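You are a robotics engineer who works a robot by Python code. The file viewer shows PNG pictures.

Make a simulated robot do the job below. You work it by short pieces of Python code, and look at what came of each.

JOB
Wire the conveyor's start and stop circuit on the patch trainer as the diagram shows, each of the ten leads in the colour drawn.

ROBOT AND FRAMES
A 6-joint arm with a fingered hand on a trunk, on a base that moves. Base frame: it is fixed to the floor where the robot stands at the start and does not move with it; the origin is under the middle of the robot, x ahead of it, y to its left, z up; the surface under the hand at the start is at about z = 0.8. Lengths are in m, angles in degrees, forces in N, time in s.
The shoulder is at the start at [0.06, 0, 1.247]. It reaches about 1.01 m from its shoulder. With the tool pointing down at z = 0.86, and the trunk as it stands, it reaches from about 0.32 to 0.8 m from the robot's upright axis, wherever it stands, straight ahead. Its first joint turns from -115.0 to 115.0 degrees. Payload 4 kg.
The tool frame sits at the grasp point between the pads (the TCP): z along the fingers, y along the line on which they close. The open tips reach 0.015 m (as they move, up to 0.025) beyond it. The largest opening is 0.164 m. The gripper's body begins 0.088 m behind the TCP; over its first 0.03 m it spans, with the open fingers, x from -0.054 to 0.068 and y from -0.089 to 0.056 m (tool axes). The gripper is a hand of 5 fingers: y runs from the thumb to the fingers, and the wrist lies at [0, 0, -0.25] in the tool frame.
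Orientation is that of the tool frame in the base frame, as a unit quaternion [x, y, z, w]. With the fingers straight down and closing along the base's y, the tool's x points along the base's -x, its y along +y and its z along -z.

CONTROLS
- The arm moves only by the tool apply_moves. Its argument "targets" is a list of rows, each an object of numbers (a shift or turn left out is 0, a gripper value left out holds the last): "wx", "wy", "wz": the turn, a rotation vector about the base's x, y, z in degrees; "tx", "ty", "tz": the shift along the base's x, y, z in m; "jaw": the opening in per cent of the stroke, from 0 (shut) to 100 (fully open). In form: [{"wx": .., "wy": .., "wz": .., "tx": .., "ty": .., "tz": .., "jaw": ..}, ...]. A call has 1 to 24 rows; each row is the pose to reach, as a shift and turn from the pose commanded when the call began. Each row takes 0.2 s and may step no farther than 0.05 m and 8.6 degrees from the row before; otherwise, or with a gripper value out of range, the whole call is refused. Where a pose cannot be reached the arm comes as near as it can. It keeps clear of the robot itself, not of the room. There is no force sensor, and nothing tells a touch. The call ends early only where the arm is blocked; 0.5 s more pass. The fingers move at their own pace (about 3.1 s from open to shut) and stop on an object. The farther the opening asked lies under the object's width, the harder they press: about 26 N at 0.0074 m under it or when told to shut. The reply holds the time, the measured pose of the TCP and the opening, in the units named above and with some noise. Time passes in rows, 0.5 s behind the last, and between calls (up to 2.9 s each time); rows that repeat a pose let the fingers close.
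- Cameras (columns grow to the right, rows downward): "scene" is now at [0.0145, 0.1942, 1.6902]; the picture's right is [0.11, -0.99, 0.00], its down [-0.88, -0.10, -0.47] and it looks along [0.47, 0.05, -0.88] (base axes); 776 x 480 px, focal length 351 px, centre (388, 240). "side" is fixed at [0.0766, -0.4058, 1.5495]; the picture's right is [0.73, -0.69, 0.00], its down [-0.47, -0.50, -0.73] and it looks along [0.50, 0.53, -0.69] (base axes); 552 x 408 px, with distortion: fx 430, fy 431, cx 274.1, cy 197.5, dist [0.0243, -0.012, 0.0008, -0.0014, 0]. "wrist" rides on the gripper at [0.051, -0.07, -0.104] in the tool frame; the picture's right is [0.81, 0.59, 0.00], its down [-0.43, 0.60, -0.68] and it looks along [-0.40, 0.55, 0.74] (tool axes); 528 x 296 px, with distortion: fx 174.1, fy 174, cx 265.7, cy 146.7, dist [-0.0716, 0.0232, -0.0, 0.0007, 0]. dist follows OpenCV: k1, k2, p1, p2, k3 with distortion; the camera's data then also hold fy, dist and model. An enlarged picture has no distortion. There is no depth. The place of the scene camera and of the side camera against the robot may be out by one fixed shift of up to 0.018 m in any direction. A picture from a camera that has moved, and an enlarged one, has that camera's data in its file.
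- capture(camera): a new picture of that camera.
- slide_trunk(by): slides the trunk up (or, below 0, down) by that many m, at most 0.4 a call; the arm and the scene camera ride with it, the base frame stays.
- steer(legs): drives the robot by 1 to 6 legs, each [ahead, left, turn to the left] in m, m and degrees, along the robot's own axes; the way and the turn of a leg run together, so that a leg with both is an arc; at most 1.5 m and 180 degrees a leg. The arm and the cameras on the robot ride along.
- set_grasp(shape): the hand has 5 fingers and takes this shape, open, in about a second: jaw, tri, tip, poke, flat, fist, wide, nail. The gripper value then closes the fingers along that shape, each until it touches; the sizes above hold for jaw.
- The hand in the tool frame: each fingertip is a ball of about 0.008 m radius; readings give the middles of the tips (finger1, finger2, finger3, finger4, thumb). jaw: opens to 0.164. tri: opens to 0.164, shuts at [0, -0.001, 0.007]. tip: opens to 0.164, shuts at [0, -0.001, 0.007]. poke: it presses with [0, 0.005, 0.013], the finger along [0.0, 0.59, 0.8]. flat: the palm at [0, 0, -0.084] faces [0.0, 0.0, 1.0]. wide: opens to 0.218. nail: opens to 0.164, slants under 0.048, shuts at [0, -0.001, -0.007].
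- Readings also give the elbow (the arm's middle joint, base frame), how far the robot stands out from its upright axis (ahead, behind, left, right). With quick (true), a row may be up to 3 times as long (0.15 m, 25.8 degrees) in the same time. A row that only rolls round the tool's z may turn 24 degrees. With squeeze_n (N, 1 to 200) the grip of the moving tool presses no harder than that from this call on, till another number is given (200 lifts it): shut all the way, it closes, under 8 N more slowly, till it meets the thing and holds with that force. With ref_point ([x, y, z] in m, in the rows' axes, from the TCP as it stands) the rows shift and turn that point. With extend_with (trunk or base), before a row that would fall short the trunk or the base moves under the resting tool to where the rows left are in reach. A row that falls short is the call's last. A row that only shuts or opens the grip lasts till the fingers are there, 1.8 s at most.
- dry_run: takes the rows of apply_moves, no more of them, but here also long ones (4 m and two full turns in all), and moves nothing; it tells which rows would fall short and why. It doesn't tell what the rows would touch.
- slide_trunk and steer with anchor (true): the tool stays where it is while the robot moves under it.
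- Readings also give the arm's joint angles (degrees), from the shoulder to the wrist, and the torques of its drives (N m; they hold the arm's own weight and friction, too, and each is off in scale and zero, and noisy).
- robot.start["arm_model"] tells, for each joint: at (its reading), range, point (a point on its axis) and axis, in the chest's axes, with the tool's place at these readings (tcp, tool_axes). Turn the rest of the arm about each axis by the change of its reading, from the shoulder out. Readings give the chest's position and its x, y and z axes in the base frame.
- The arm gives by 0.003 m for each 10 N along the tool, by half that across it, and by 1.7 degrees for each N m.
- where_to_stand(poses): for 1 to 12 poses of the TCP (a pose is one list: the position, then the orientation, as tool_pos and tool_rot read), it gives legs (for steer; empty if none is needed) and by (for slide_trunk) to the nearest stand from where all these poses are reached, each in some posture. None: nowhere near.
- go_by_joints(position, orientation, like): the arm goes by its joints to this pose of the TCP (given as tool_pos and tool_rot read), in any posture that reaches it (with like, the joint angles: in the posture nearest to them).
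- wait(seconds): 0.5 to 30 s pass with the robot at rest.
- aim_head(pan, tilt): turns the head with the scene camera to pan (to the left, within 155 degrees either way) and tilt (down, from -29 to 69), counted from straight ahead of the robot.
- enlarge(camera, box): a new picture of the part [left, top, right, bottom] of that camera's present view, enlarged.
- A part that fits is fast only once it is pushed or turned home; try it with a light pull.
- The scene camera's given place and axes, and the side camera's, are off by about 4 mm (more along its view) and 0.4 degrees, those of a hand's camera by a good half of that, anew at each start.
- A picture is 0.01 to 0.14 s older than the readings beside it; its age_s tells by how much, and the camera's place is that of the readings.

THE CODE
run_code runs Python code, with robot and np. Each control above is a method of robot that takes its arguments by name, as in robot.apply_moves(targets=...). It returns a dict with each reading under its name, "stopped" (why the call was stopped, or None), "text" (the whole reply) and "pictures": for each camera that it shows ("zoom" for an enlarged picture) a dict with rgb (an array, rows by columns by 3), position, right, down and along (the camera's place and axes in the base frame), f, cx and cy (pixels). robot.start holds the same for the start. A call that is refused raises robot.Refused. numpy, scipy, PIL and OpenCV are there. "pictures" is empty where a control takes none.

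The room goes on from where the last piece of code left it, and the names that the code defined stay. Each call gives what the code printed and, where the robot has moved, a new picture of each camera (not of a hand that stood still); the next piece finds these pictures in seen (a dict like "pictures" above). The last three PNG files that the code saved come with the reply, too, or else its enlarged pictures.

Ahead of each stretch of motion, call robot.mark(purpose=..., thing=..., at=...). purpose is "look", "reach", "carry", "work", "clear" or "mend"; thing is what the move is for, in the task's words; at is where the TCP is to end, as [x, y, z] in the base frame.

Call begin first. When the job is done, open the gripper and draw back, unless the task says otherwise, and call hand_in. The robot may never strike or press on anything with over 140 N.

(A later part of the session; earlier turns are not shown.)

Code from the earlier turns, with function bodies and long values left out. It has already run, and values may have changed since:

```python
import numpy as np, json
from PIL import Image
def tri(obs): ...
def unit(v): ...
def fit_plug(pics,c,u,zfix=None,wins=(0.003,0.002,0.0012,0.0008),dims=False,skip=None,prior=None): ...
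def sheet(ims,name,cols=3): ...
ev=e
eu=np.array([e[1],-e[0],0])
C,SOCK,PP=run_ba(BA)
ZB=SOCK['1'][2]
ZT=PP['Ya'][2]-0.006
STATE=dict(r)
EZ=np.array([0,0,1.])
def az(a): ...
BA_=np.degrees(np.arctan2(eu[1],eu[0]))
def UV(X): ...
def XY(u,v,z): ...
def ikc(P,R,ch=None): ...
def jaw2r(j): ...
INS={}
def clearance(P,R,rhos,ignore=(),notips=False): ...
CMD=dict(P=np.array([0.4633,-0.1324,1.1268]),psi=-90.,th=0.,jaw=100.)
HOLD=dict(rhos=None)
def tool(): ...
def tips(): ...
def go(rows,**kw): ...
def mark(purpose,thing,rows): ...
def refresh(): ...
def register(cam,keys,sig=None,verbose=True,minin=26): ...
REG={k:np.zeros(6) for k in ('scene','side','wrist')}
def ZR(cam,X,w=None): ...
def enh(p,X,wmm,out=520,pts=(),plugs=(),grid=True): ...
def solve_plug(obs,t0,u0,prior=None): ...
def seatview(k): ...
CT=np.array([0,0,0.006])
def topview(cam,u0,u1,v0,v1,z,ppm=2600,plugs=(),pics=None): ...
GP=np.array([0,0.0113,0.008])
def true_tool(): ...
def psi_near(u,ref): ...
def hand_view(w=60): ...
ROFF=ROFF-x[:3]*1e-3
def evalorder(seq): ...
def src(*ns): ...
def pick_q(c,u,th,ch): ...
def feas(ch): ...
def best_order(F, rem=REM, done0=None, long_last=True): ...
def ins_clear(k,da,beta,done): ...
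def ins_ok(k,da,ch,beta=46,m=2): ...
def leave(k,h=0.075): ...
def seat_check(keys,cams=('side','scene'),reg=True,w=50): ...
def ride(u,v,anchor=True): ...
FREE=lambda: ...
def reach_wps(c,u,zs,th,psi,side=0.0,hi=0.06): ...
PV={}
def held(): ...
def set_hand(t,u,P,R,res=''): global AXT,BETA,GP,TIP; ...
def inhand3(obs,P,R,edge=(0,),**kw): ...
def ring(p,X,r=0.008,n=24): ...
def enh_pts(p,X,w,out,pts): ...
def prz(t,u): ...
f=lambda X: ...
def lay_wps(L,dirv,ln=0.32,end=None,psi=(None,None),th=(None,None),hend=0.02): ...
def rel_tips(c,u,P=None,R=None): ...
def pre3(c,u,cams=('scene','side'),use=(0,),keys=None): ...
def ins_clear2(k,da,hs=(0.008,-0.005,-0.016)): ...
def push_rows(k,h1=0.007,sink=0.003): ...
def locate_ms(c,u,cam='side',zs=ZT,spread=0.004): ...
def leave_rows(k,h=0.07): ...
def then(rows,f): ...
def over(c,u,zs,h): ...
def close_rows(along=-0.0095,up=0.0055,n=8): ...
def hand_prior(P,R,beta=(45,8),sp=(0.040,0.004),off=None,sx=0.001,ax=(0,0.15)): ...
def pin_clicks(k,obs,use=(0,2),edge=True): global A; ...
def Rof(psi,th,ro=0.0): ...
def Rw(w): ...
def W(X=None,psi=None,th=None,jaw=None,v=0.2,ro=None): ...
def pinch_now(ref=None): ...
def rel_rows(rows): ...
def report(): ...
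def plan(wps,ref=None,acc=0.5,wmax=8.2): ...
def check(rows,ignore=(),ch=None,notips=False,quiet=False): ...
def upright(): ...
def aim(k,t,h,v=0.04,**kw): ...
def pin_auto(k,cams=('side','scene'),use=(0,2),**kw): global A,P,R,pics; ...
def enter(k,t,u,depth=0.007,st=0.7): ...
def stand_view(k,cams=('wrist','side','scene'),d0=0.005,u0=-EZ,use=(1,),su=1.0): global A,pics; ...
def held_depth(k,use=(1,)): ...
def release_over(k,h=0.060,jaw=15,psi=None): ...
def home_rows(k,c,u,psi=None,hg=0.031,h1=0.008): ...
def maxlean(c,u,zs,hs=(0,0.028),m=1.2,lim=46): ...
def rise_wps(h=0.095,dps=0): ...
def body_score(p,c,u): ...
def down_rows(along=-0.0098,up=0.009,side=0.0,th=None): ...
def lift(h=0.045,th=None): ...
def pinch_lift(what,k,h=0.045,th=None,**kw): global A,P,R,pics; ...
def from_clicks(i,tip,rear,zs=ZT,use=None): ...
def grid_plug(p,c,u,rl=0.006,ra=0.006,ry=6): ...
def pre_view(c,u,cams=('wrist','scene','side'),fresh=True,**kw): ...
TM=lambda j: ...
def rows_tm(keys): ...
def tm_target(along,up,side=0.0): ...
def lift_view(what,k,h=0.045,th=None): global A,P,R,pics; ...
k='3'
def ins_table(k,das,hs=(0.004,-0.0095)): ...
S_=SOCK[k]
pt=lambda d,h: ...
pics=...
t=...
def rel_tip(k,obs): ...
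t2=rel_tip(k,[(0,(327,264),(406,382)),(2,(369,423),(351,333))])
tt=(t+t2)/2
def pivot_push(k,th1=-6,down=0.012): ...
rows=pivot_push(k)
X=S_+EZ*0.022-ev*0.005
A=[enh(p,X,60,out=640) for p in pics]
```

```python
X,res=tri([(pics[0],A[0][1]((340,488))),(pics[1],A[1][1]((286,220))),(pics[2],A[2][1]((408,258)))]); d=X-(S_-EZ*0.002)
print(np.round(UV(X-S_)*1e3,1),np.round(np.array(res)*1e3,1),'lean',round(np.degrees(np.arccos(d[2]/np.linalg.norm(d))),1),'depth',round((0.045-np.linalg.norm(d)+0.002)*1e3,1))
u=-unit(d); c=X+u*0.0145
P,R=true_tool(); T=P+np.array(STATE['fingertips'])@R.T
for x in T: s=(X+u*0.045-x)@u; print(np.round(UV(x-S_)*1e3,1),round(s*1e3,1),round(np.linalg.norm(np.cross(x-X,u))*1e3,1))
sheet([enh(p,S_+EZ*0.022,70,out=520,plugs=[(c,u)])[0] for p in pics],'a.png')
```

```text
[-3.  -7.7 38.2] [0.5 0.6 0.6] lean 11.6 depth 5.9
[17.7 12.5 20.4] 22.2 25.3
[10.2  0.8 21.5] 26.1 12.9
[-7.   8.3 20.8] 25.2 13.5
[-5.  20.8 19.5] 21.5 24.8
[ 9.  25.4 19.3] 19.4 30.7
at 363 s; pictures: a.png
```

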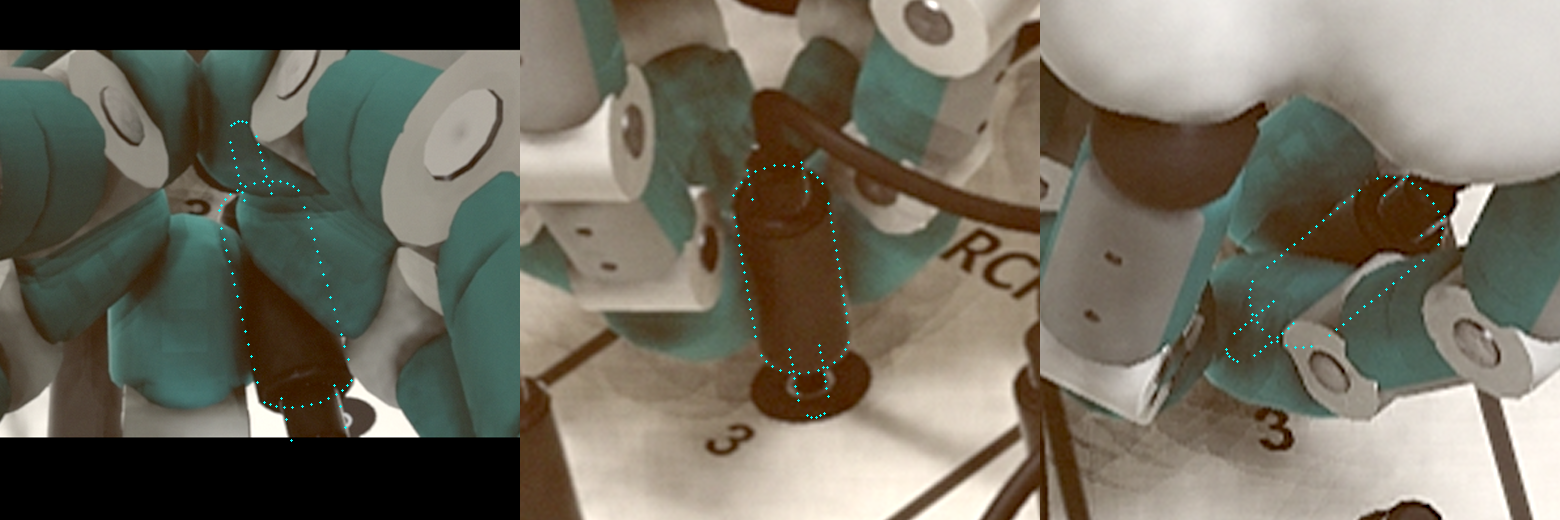

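```python
def over_top(k,back=0.008,h=0.066,jaw=16,psi=None,lean=(0,0,0)):
    S_=SOCK[k]; g0=pinch_now(CT); d=az(CMD['psi']); P,R=true_tool(); off=(P-CMD['P'])*[1,1,0]; ps=CMD['psi'] if psi is None else psi
    fin=S_+EZ*h-off+np.array(lean); m1=g0+d*back; m2=g0+d*(back+0.003); m2[2]=S_[2]+h-0.012; m3=(m2+fin)/2; m3[2]=fin[2]+0.001
    return plan([W(m1,v=0.02),W(m2,th=0,ro=0,v=0.08),W(m3,jaw=max(CMD['jaw'],10),psi=(ps+CMD['psi'])/2,v=0.06),W(fin,jaw=jaw,psi=ps,v=0.05)],ref=CT,wmax=6.5)
rows=over_top(k)
if check(rows): go(rows); tips(); HOLD['rhos']=None; c,u=stand_view(k,use=(1,2),su=0.3)
```

```text
8 rows; joints [  1.  15. 133. -14.  25.  91.] [  8.  23. 134.   0.  31. 111.] jump 8 OK | nearest [(10.3, 'plug 4', 'f3', 0), (10.6, 'board', 'f5tip', 0), (13.3, 'plug 2R', 'f4', 0)]
t 365.2 err mm [ 0.8 -0.9  0.4] deg [-0.1  0.4 -0.2] width 0.0239 q [  8.  14. 134.  -0.  32.  92.] stopped None
tips mm [[19.0, -5.7, 7.4], [12.2, 15.8, 6.5], [-11.7, 16.1, 6.4], [-20.0, -6.7, 6.7], [-0.3, -20.7, 7.3]]
depth 5.9 axis [-0.014 -0.035 -0.999] [54, 39] 0.102
at 370 s; pictures: scene, wrist, side, a.png
```

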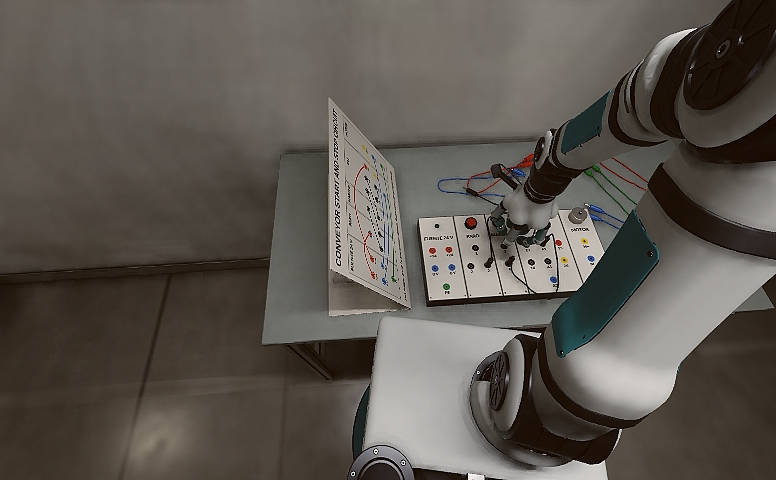

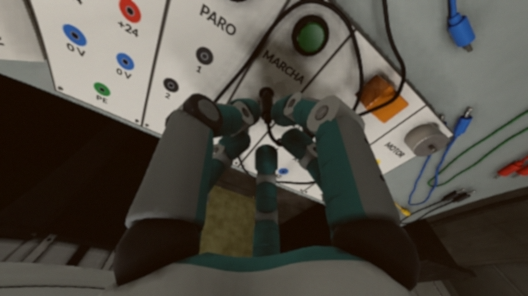

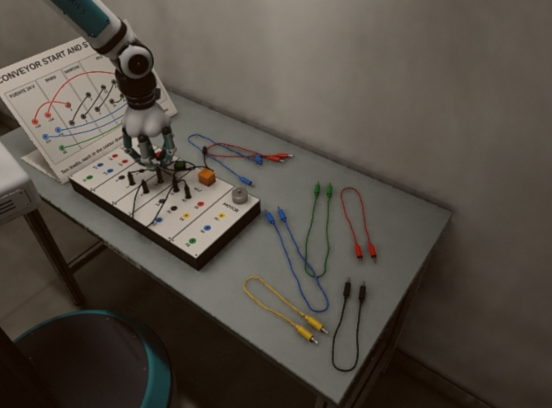

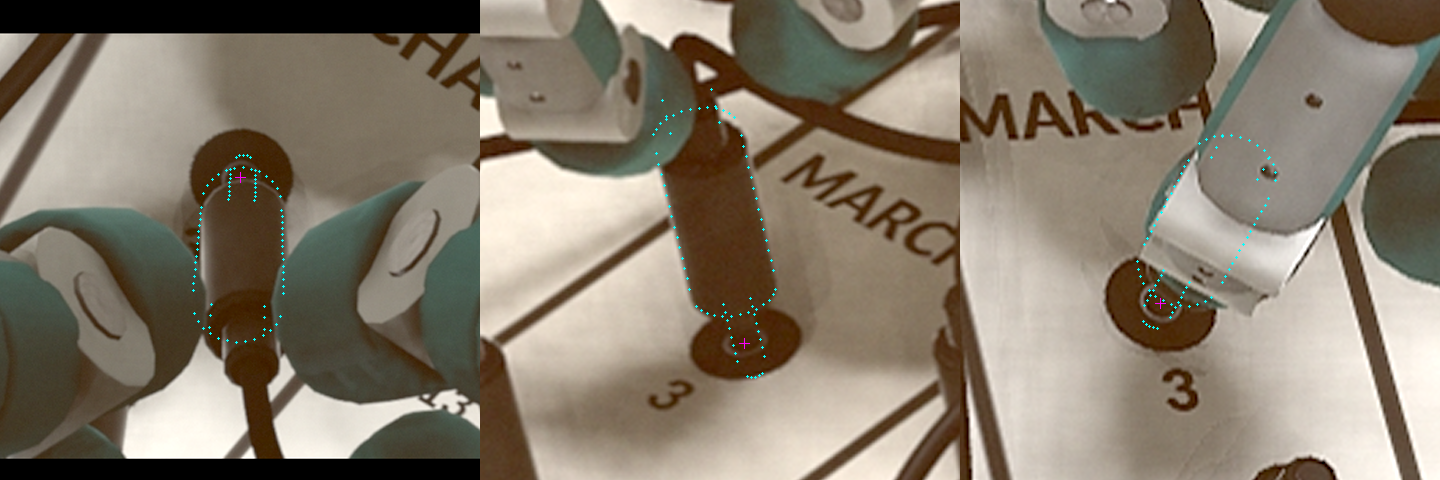

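```python
u=unit([0.015,0.04,-1]); c=S_-u*0.0246
rows,n1=home_rows(k,c,u,psi=CMD['psi']-12); HOLD['rhos']=[0.0125]*5; ok=check(rows,ignore=('board',)); HOLD['rhos']=None
if ok:
    go(rows,squeeze_n=200); tips(); A,hw,hd,hs=seatview(k)
    im0=Image.open('a.png').copy(); sheet([im0,topview('side',0.55,0.80,0.05,0.50,ZT+0.006,ppm=3400)],'a.png',1)
```

```text
14 rows; joints [  8.  16. 133.   0.  22.  99.] [  8.  24. 134.   0.  30. 104.] jump 7 OK | nearest [(1.1, 'plug 13', 'f2', 13), (3.5, 'plug 4', 'f3', 13), (9.4, 'plug 2R', 'f4', 13)]
t 376.8 err mm [ 2.  -1.1 12. ] deg [-0.2  0.  -0.1] width 0.0049 q [  8.  22. 133.  -0.  24. 104.] stopped None
tips mm [[9.7, -3.2, 7.5], [6.2, 8.9, 6.5], [-7.1, 9.7, 6.4], [-11.2, -4.0, 6.2], [-0.4, -8.8, 5.9]]
tips over socket [[11.7, -2.7, 18.2], [2.3, -11.1, 19.3], [-9.4, -4.7, 19.3], [-5.6, 9.1, 19.4], [6.1, 7.4, 19.7]]
at 380 s; pictures: scene, wrist, side, a.png
```

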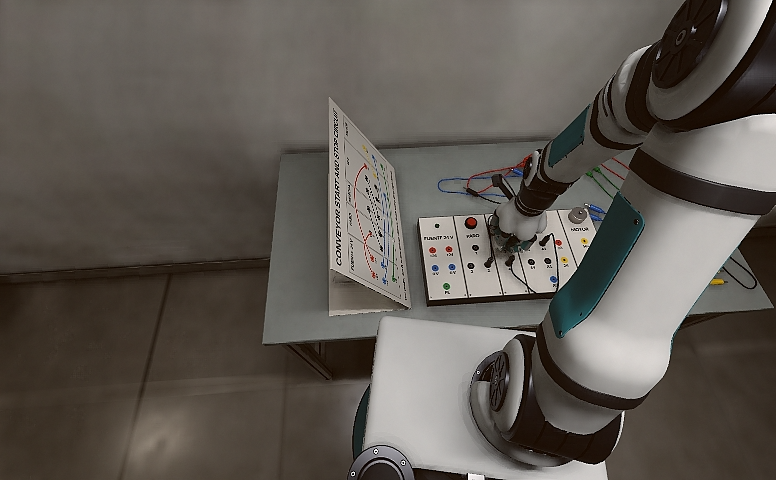

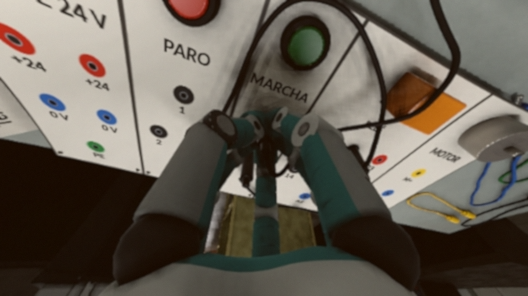

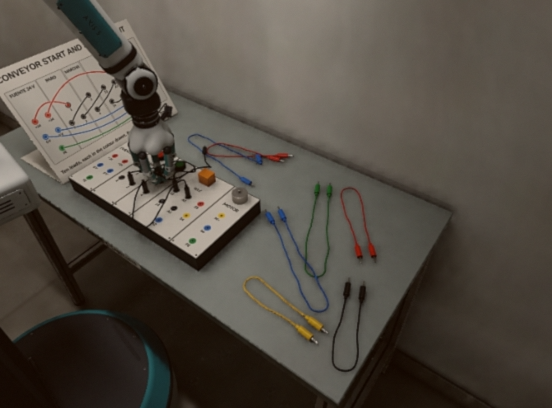

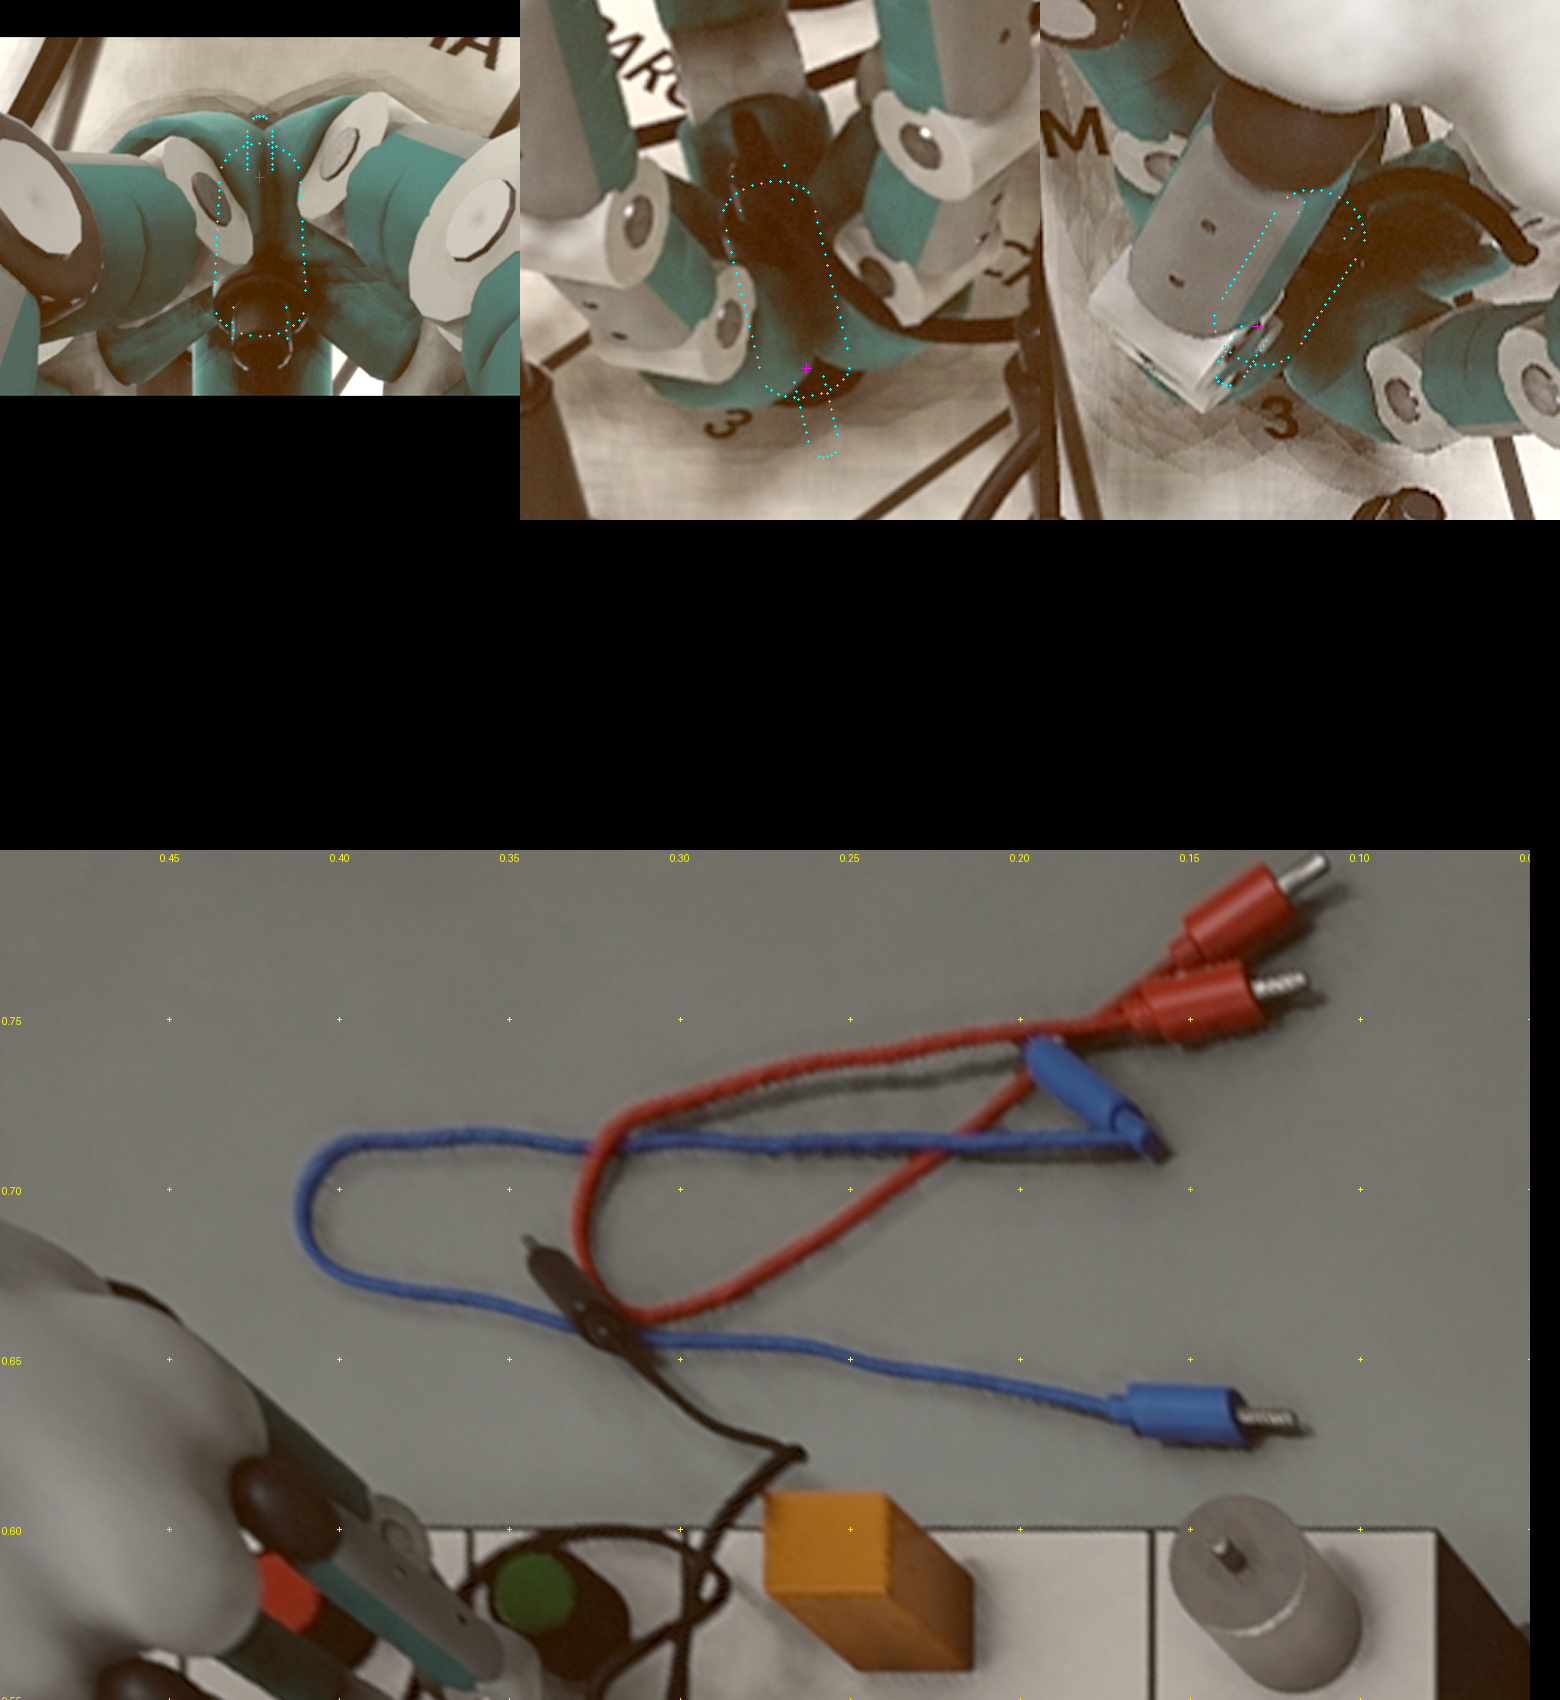

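```python
INS['3']=1
refresh()
for cam in ('side','scene'): register(cam,FREE(),verbose=False)
X=XY(0.665,0.328,ZT+0.008); pics=[ZR('side',X),ZR('scene',X)]; A=[enh(p,X,100,out=800) for p in pics]; sheet([a[0] for a in A],'a.png')
```

```text
at 387 s; pictures: a.png
```

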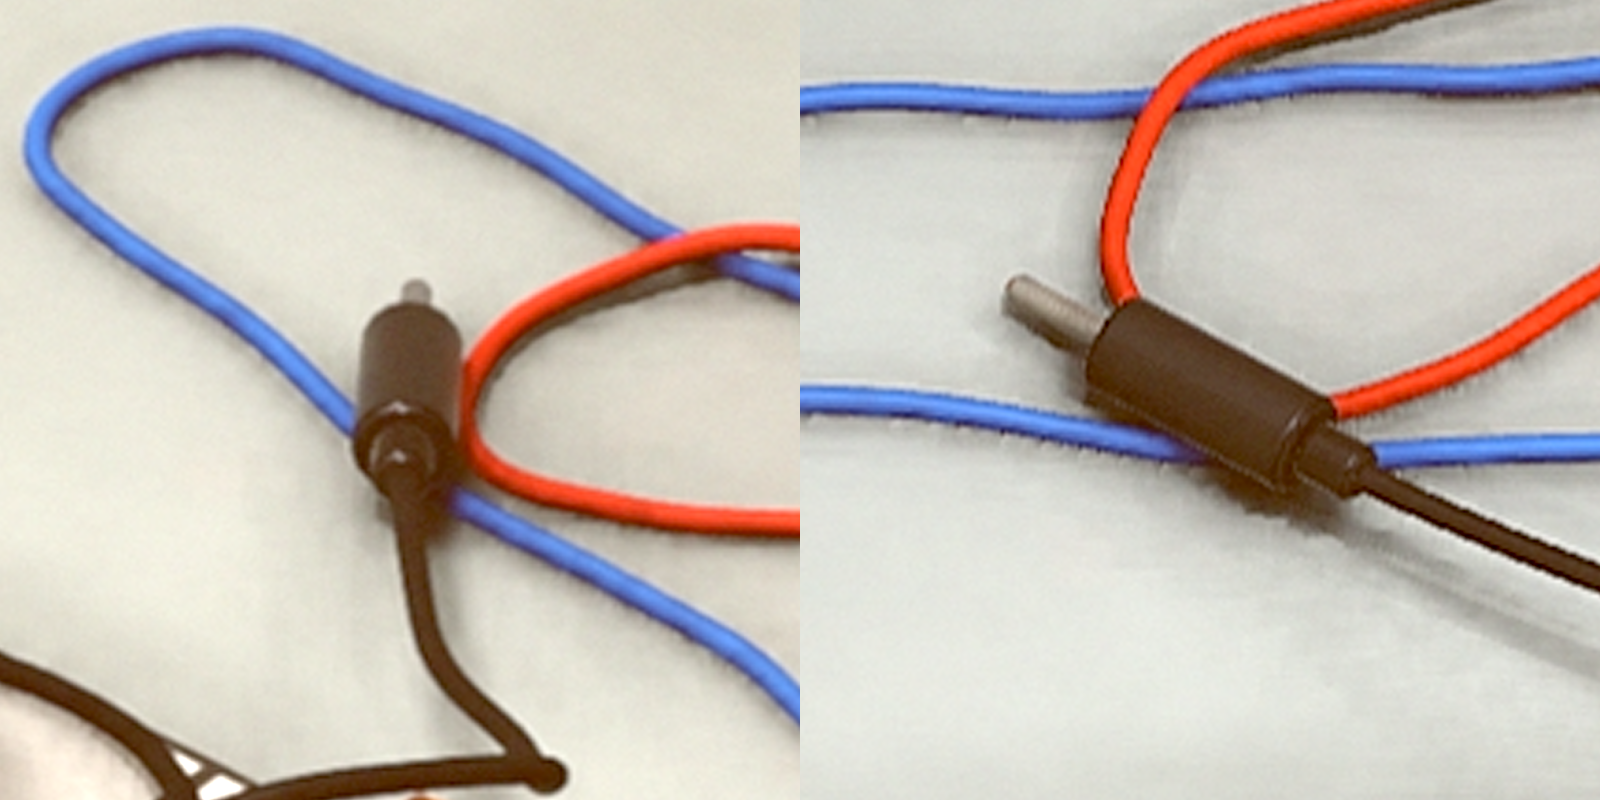

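```python
def fit3(obs,t0,u0,use=(0,1)):
    t,u,res=solve_plug([(pics[i],A[i][1](xy),s) for i,xy,s in obs],t0,u0); 
    c,u,info=fit_plug([pics[i] for i in use],t-u*0.0305,u,wins=(0.001,0.0007)); print(np.round(UV(c)-[0,0,ZT],4),'dir',round(np.degrees(np.arctan2(u[1],u[0]))-BA_,1),'pitch',round(np.degrees(np.arcsin(u[2])),1),info['n'],info['med'],res)
    sheet([enh(pics[i],c,70,plugs=[(c,u)])[0] for i in use],'a.png'); return c,u
c,u=fit3([(0,(417,285),0.0),(0,(398,472),0.053),(1,(211,285),0.0),(1,(556,474),0.053)],XY(0.69,0.35,ZT+0.003),az(50))
psi=psi_near(u,-310)
for th in (36,40,44,46):
    R_=Rof(psi,th); P_=c-u*0.008-R_@TM(24); print(th,clearance(P_,R_,[jaw2r(24)]*5)[:4],np.round(ikc(P_,R_)))
```

```text
[0.6655 0.3269 0.0089] dir 42.0 pitch -10.3 [45, 65] 0.11 [-0.09  0.18 -0.13  0.15 -0.05 -0.23  0.07 -0.17]
36 [(np.float64(1.3), 'table', 'f2tip'), (np.float64(18.2), 'board', 'f3'), (np.float64(26.7), 'MARCHA', 'f3'), (np.float64(45.9), 'PARO', 'f3')] [ 11.  45.   0. 112.  81.  32.  42.]
40 [(np.float64(1.3), 'table', 'f2tip'), (np.float64(15.2), 'board', 'f3'), (np.float64(22.3), 'MARCHA', 'f3'), (np.float64(45.7), 'PARO', 'f3')] [ 13.  46.   0. 112.  86.  36.  35.]
44 [(np.float64(1.3), 'table', 'f2tip'), (np.float64(12.3), 'board', 'f3'), (np.float64(16.4), 'MARCHA', 'palm'), (np.float64(39.5), 'relay', 'wrist')] [ 15.  47.   0. 113.  90.  40.  30.]
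46 [(np.float64(1.3), 'table', 'f2tip'), (np.float64(10.3), 'board', 'f3'), (np.float64(13.2), 'MARCHA', 'palm'), (np.float64(34.8), 'relay', 'wrist')] [ 15.  48.   0. 113.  92.  42.  28.]
at 387 s; pictures: a.png
```

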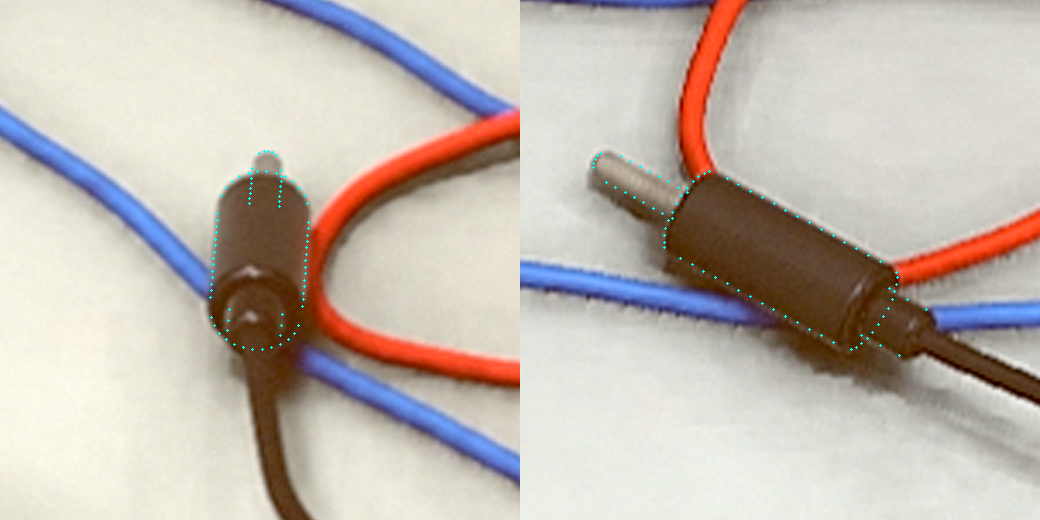

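```python
def leave_rows(k,dpsi=0.,jmax=16.):
    ez=tool()[0][2]-ROFF[2]-CMD['P'][2]; P1=CMD['P']+EZ*max(ez-0.0015,0); ps=CMD['psi']
    return [dict(CMD,P=(CMD['P']+P1)/2,jaw=0.),dict(CMD,P=P1,jaw=6.,psi=ps+dpsi*0.4),dict(CMD,P=P1,jaw=12.,psi=ps+dpsi*0.8),dict(CMD,P=P1+EZ*0.001,jaw=jmax,psi=ps+dpsi),dict(CMD,P=P1+EZ*0.004,jaw=jmax,psi=ps+dpsi)]
def rise_wps(h=0.095,dps=0,jaw=26,fw=0.012):
    Xp=pinch_now(); return [W(np.array([Xp[0],Xp[1],ZB+0.048]),v=0.1),W(np.array([Xp[0],Xp[1],ZB+h])+eu*fw,psi=CMD['psi']+dps,jaw=jaw,v=0.15)]
r1=leave_rows('3',dpsi=10); G=c-u*0.0085
rows=then(r1,lambda:plan(rise_wps(0.09,-4,25)+[W(XY(0.62,0.30,ZB+0.075),psi=psi+6,th=28),W(G+EZ*0.026,psi=psi,th=43,v=0.1)]))
if check(rows,ignore=('plug 3',)):
    mark('clear','black plug in socket 3',rows[:9]); go(rows[:9]); mark('reach','other plug of the black lead',rows); go(rows[9:])
    c2,u2=pre3(c,u)
    im0=Image.open('a.png').copy(); seat_check(['3'],reg=False); sheet([im0,Image.open('a.png')],'a.png',1)
```

```text
18 rows; joints [  8.  13. 114.   0.  23.  35.] [ 14.  43. 134.  87.  39. 104.] jump 13 OK | nearest [(3.9, 'board', 'f1tip', 0), (6.8, 'plug 4', 'f3', 0), (6.9, 'plug 13', 'f2', 3)]
t 390.1 err mm [ 1.7 -0.1 -0.5] deg [ 0.  -0.   0.1] width 0.0422 q [  8.  15. 128.   5.  37.  97.] stopped None
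t 392.9 err mm [-1.2 -0.5 -0.9] deg [-0.2  0.3  0.1] width 0.0422 q [ 14.  42. 115.  86.  39.  36.] stopped None
true-cmd [-2.5  0.   1.4] moved [ 0.  -0.8 -0. ] [ 0.616  0.767 -0.178] [35] 0.061 | tips along/left/normal [[-14.8, -14.6, 26.1], [-16.3, 19.6, 25.2]]
at 393 s; pictures: scene, wrist, side, a.png
```

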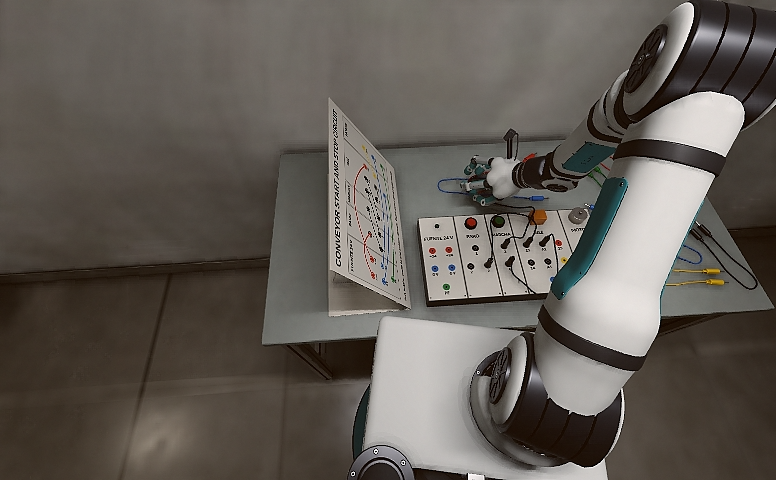

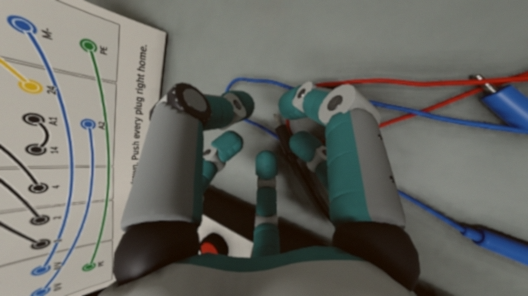

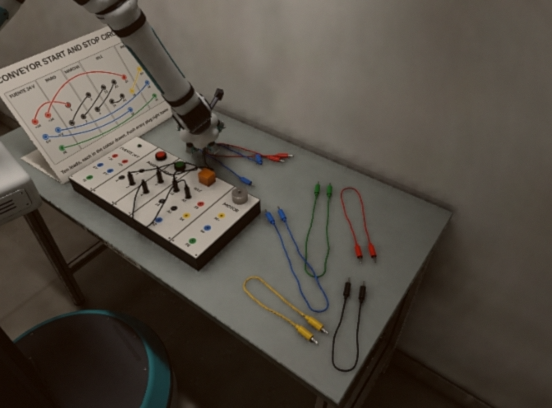

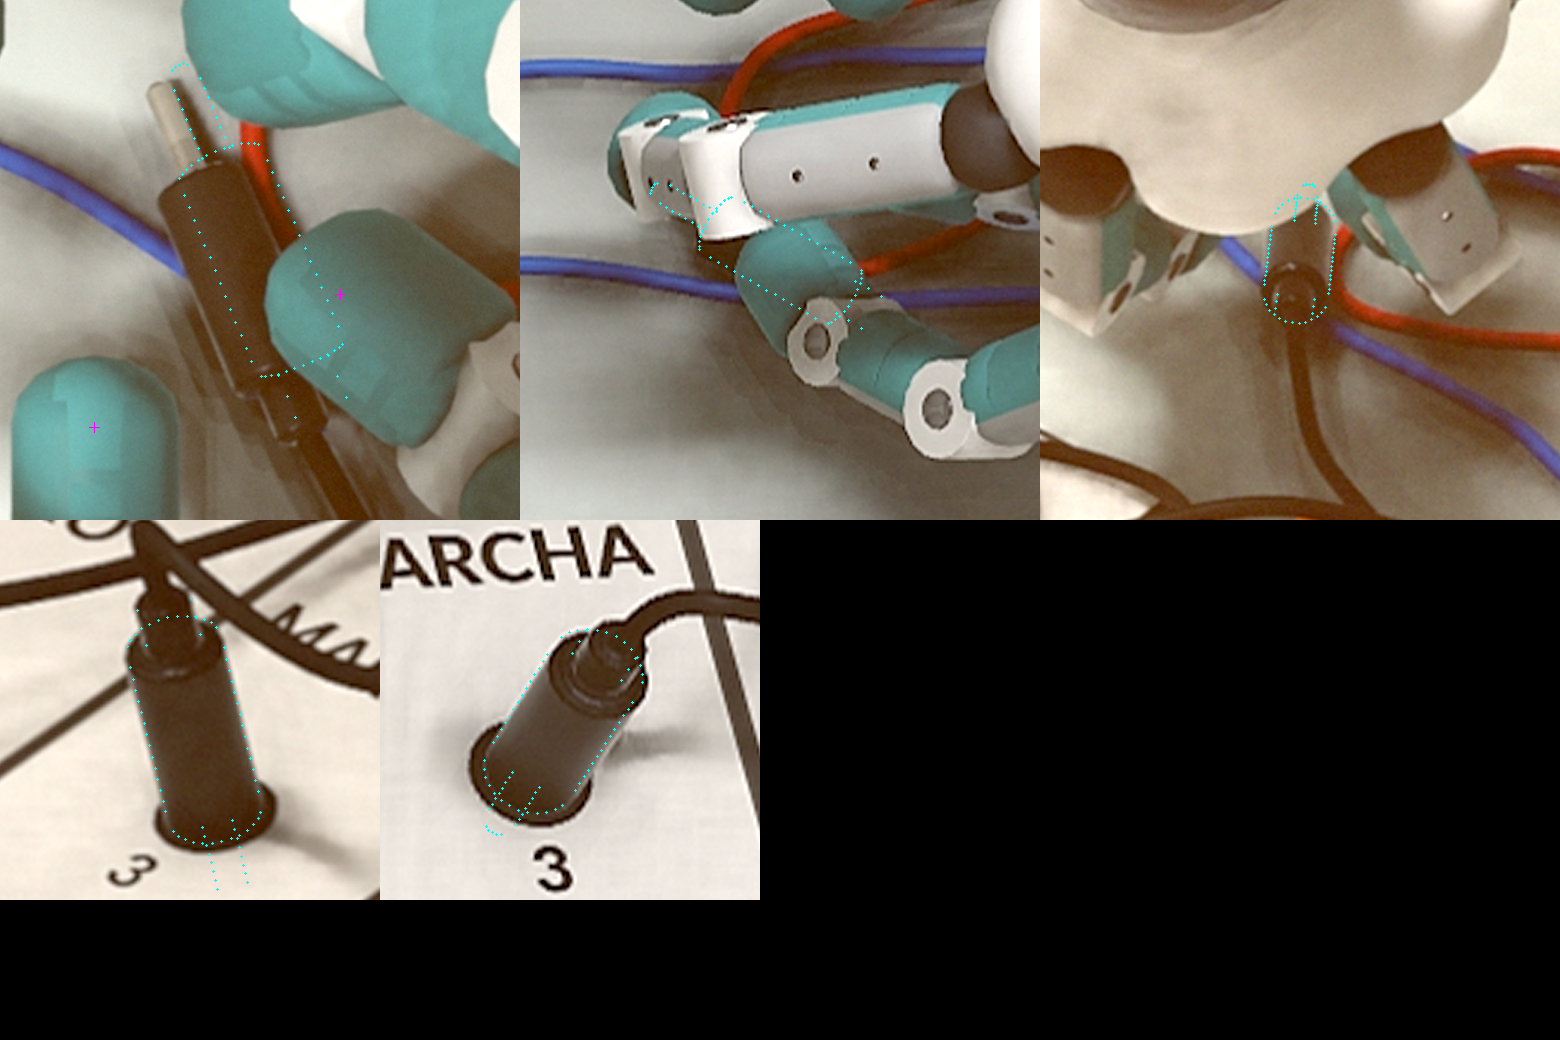

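```python
def pre_view(c,u,cams=('wrist','scene','side'),fresh=True,**kw):
    if fresh: refresh()
    REG['wrist']=np.zeros(6); P,R=true_tool(); T=P+np.array(STATE['fingertips'])@R.T
    hw=ZR('wrist',c,130); c2,u2,sc=grid_plug(hw,c,u,**kw); tl=rel_tips(c2,u2,P,R); PV.update(tl=tl,u=u2,c=c2,sc=sc)
    print('true-cmd',np.round((P-CMD['P'])*1e3,1),'plug moved',np.round((c2-c)*1e3,1),round(np.degrees(np.arcsin(np.cross(u,u2)[2])),1),'score',round(sc,2),'| tips along/left/normal',np.round(tl*1e3,1).tolist(),'heights',np.round((T[1:3,2]-ZT)*1e3,1))
    sheet([enh(hw,c,70,plugs=[(c2,u2)],pts=T[1:3])[0]]+[enh(ZR(cam,c),c,110,plugs=[(c,u)])[0] for cam in cams[1:]],'a.png'); return c2,u2
def tm_target(along,normal,side=0.0):
    m=PV['tl'].mean(0); u=PV['u']; L=unit(np.cross(EZ,u)); n=np.cross(u,L)
    return pinch_now(TM(CMD['jaw']))+u*(along-m[0])+L*(side-m[1])+n*(normal-m[2])
c2,u2=pre_view(c,u)
```

```text
true-cmd [-2.5  0.   1.4] plug moved [-2.2  1.7  0. ] 0.5 score 4.32 | tips along/left/normal [[-15.9, -17.6, 25.9], [-16.3, 16.6, 25.2]] heights [37.2 36.6]
at 393 s; pictures: a.png
```

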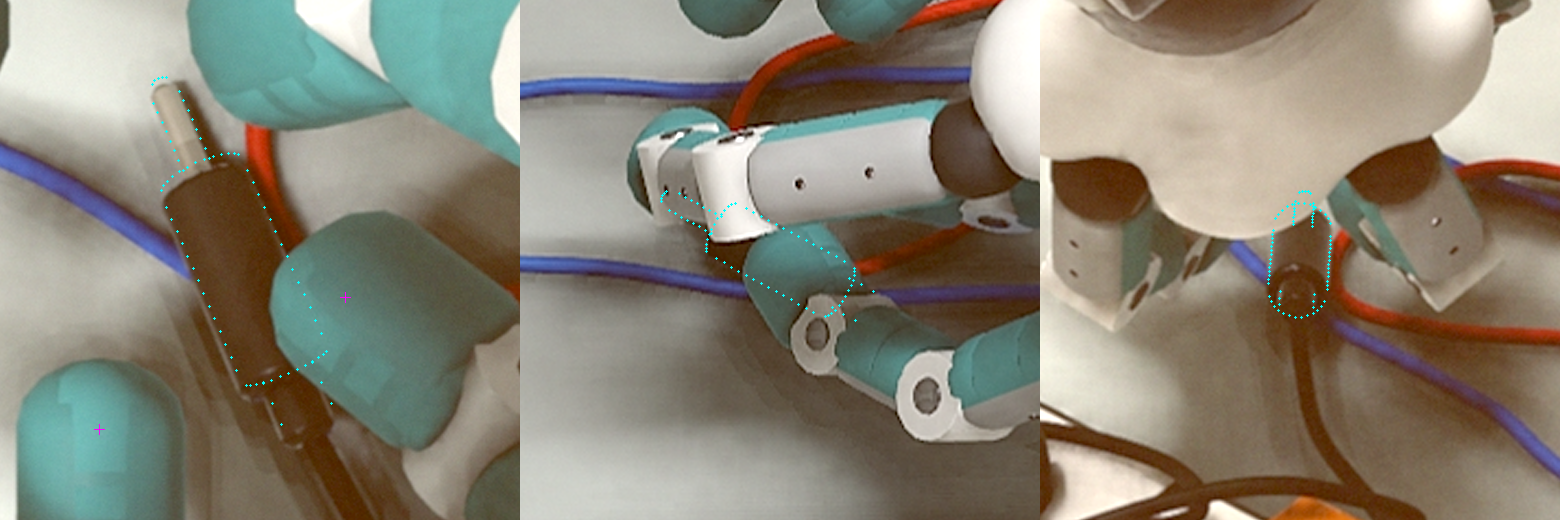

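```python
print(CMD, c, u, c2,u2)
c2,u2=pre_view(c2,u2)
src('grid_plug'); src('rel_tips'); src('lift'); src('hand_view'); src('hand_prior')
```

```text
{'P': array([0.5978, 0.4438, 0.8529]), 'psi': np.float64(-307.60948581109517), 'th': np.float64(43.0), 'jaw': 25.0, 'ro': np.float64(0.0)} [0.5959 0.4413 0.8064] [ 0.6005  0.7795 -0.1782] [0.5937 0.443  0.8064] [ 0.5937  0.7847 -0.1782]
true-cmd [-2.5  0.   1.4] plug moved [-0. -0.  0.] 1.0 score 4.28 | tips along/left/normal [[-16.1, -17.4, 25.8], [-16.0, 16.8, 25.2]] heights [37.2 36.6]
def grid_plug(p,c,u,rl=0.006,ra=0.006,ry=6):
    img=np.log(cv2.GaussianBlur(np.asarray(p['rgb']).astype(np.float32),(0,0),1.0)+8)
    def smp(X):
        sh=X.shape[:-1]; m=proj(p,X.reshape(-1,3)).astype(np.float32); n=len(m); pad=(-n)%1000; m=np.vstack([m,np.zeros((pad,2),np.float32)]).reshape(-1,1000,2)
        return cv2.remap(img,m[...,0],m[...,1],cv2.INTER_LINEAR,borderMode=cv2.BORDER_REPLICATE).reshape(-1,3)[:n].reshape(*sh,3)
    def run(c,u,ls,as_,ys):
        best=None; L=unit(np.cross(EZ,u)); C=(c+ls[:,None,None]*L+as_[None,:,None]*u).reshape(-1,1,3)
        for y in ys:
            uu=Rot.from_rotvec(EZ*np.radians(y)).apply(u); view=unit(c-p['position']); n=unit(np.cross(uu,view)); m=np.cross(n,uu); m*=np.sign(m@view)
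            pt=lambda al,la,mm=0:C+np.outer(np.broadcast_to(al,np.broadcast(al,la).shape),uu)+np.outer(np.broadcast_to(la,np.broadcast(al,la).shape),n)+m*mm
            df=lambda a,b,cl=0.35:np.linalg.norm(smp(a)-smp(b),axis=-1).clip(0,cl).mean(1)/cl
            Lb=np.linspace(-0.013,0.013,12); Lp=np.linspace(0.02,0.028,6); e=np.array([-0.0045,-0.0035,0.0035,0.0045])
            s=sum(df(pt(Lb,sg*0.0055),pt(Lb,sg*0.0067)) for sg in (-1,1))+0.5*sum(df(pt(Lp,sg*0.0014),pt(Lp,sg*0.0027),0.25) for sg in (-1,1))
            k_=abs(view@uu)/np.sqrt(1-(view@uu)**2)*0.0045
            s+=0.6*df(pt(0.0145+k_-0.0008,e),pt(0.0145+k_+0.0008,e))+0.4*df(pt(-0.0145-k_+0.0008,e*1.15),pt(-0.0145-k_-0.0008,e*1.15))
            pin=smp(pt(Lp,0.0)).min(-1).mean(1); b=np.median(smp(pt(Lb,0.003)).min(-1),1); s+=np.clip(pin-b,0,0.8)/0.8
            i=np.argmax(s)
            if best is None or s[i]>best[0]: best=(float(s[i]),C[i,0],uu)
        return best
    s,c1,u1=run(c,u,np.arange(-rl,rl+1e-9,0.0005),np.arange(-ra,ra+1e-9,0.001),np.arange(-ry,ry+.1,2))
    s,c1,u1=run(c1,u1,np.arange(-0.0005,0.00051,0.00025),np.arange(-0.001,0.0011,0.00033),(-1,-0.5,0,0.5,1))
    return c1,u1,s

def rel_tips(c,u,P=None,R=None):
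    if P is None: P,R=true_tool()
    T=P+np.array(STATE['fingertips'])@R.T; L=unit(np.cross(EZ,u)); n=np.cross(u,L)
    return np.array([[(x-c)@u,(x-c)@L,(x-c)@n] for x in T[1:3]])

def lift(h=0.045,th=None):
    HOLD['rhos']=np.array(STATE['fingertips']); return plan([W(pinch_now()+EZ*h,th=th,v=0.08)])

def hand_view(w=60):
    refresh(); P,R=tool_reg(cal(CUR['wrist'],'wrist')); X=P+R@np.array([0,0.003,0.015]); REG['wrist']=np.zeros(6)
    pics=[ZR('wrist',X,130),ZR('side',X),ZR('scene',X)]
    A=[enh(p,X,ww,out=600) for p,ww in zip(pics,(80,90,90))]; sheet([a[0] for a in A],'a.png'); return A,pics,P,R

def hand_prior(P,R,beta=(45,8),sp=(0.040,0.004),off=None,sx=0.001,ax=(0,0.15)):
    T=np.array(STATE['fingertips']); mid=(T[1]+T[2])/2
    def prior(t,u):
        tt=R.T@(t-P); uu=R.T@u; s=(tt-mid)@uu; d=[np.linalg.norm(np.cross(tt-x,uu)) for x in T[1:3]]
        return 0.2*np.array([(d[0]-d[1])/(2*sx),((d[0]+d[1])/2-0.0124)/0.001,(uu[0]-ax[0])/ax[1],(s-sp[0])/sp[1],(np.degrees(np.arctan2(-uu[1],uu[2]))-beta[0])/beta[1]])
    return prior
at 393 s; pictures: a.png
```

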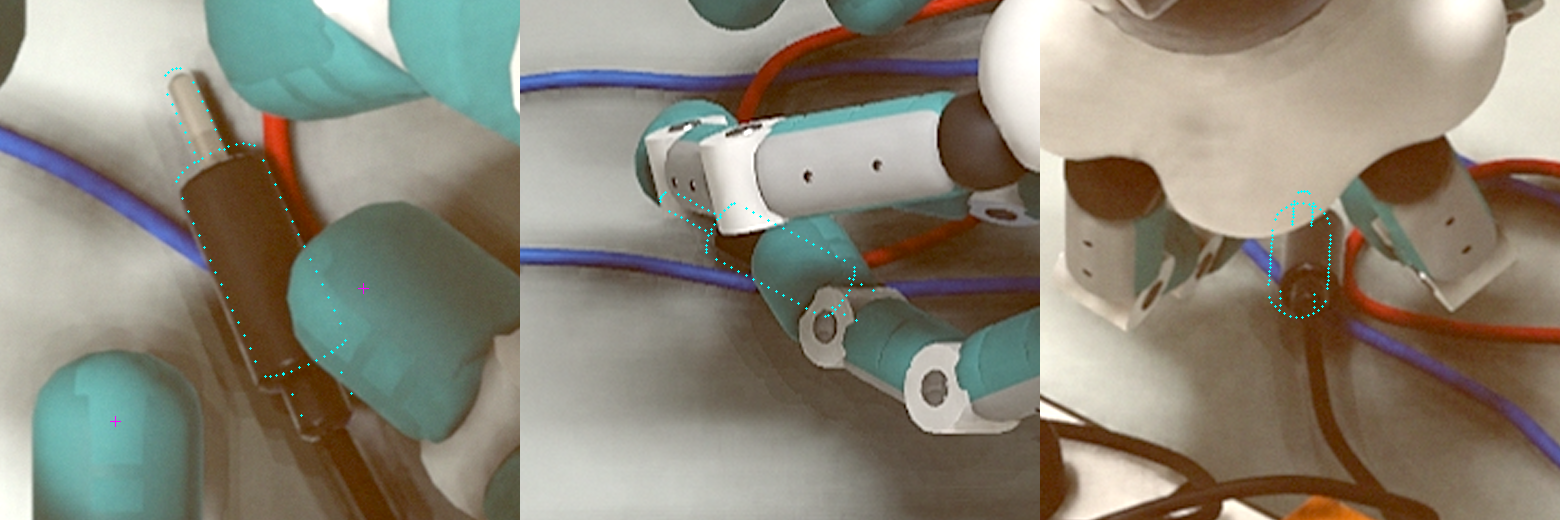

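```python
X0=tm_target(-0.009,0.0012)
print('height of tips',(X0[2]+0.0014-ZT)*1e3)
Xn=pinch_now(TM(CMD['jaw']))
rows=rows_tm([(X0*[1,1,0]+EZ*(X0[2]+0.010),None,None,None,2),(X0,None,None,None,2)])
if check(rows):
    robot.mark(purpose='reach',thing='second plug of the black lead',at=[float(x) for x in rows[-1]['P']]); go(rows)
    c2,u2=pre_view(c2,u2)
```

```text
height of tips 11.245594929333414
4 rows; joints [ 14.  44. 113.  88.  39.  31.] [ 14.  46. 114.  90.  39.  33.] jump 2 OK | nearest [(0.9, 'table', 'f2tip', 3), (14.0, 'board', 'f3', 3), (18.4, 'MARCHA', 'palm', 3)]
t 394.1 err mm [ 1.4 -1.3  0. ] deg [-0.2  0.3  0.1] width 0.0423 q [ 14.  46. 113.  89.  38.  32.] stopped None
true-cmd [-1.2  1.   1.3] plug moved [-1.  -0.1  0.1] -1.5 score 4.7 | tips along/left/normal [[-6.4, -18.4, 1.8], [-7.2, 15.8, 1.1]] heights [11.9 11.3]
at 395 s; pictures: scene, wrist, side, a.png
```

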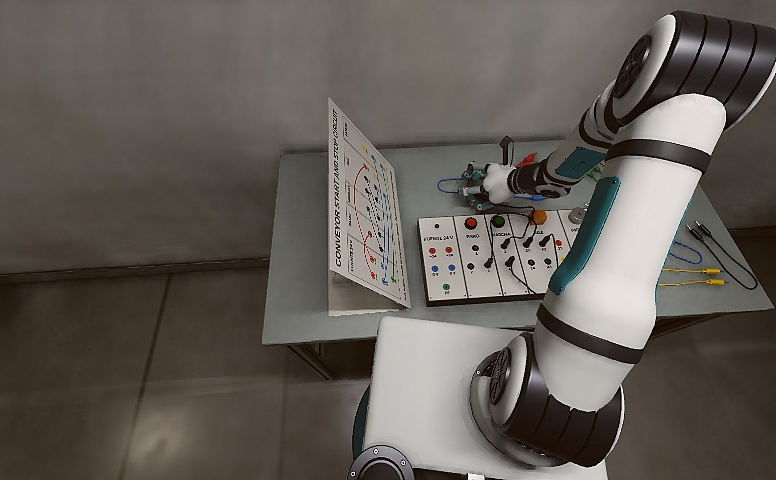

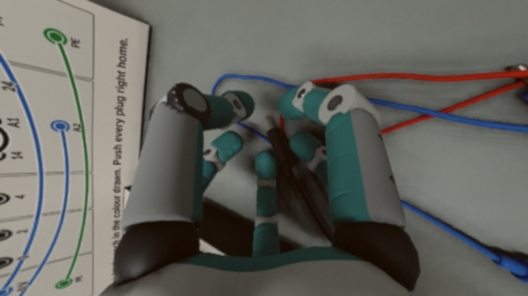

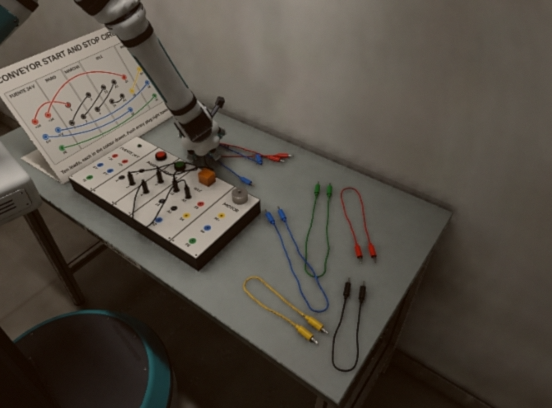

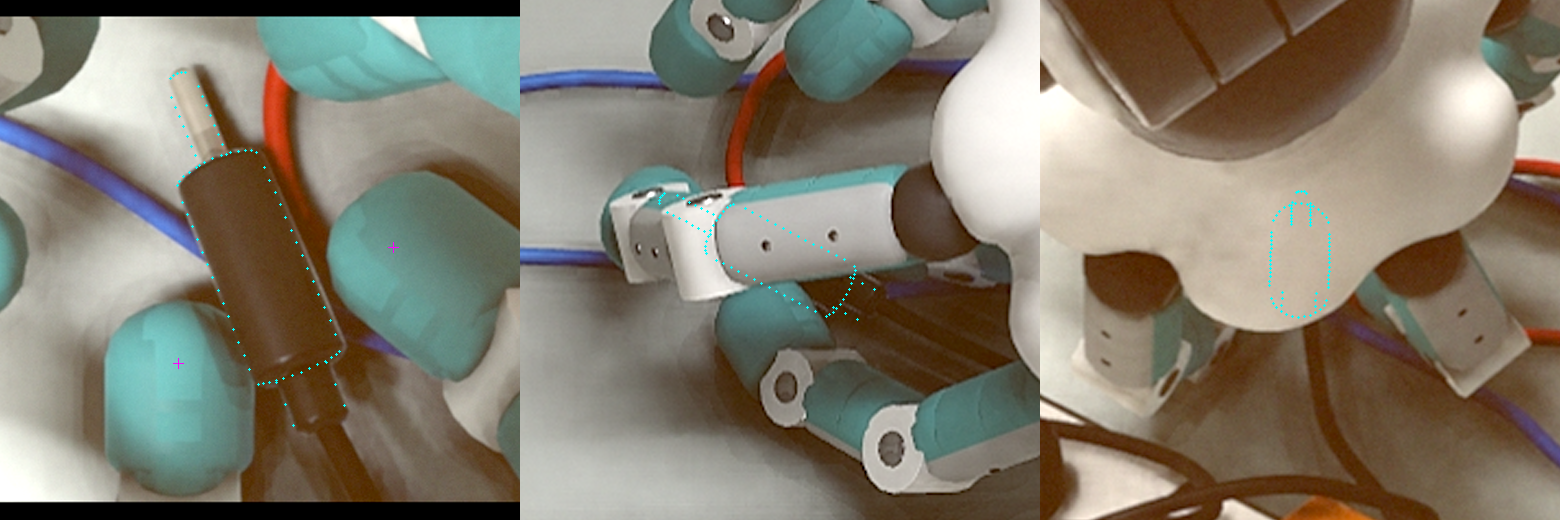

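```python
X0=tm_target(-0.0083,0.0010)
rows=rows_tm([(X0,None,None,20,1),(X0,None,None,12,2),(X0,None,None,12,1),(X0,None,None,5,1),(X0,None,None,5,1)])
if check(rows):
    go(rows,squeeze_n=10); print(held())
    A,pics,P,R=hand_view()
```

```text
6 rows; joints [ 14.  46. 114.  90.  39.  29.] [ 15.  47. 114.  90.  39.  30.] jump 2 OK | nearest [(0.7, 'table', 'f2tip', 0), (5.2, 'board', 'f3', 4), (6.9, 'MARCHA', 'palm', 4)]
t 396.9 err mm [ 0.4 -0.4 -0.1] deg [-0.3  0.1 -0. ] width 0.0173 q [ 15.  46. 114.  90.  39.  30.] stopped None
tips mm [[9.0, -1.9, 4.3], [12.0, 10.3, 3.9], [-12.2, 12.5, 4.8], [-8.9, -2.3, 5.1], [0.1, -11.8, 3.7]]
True
at 397 s; pictures: scene, wrist, side, a.png
```

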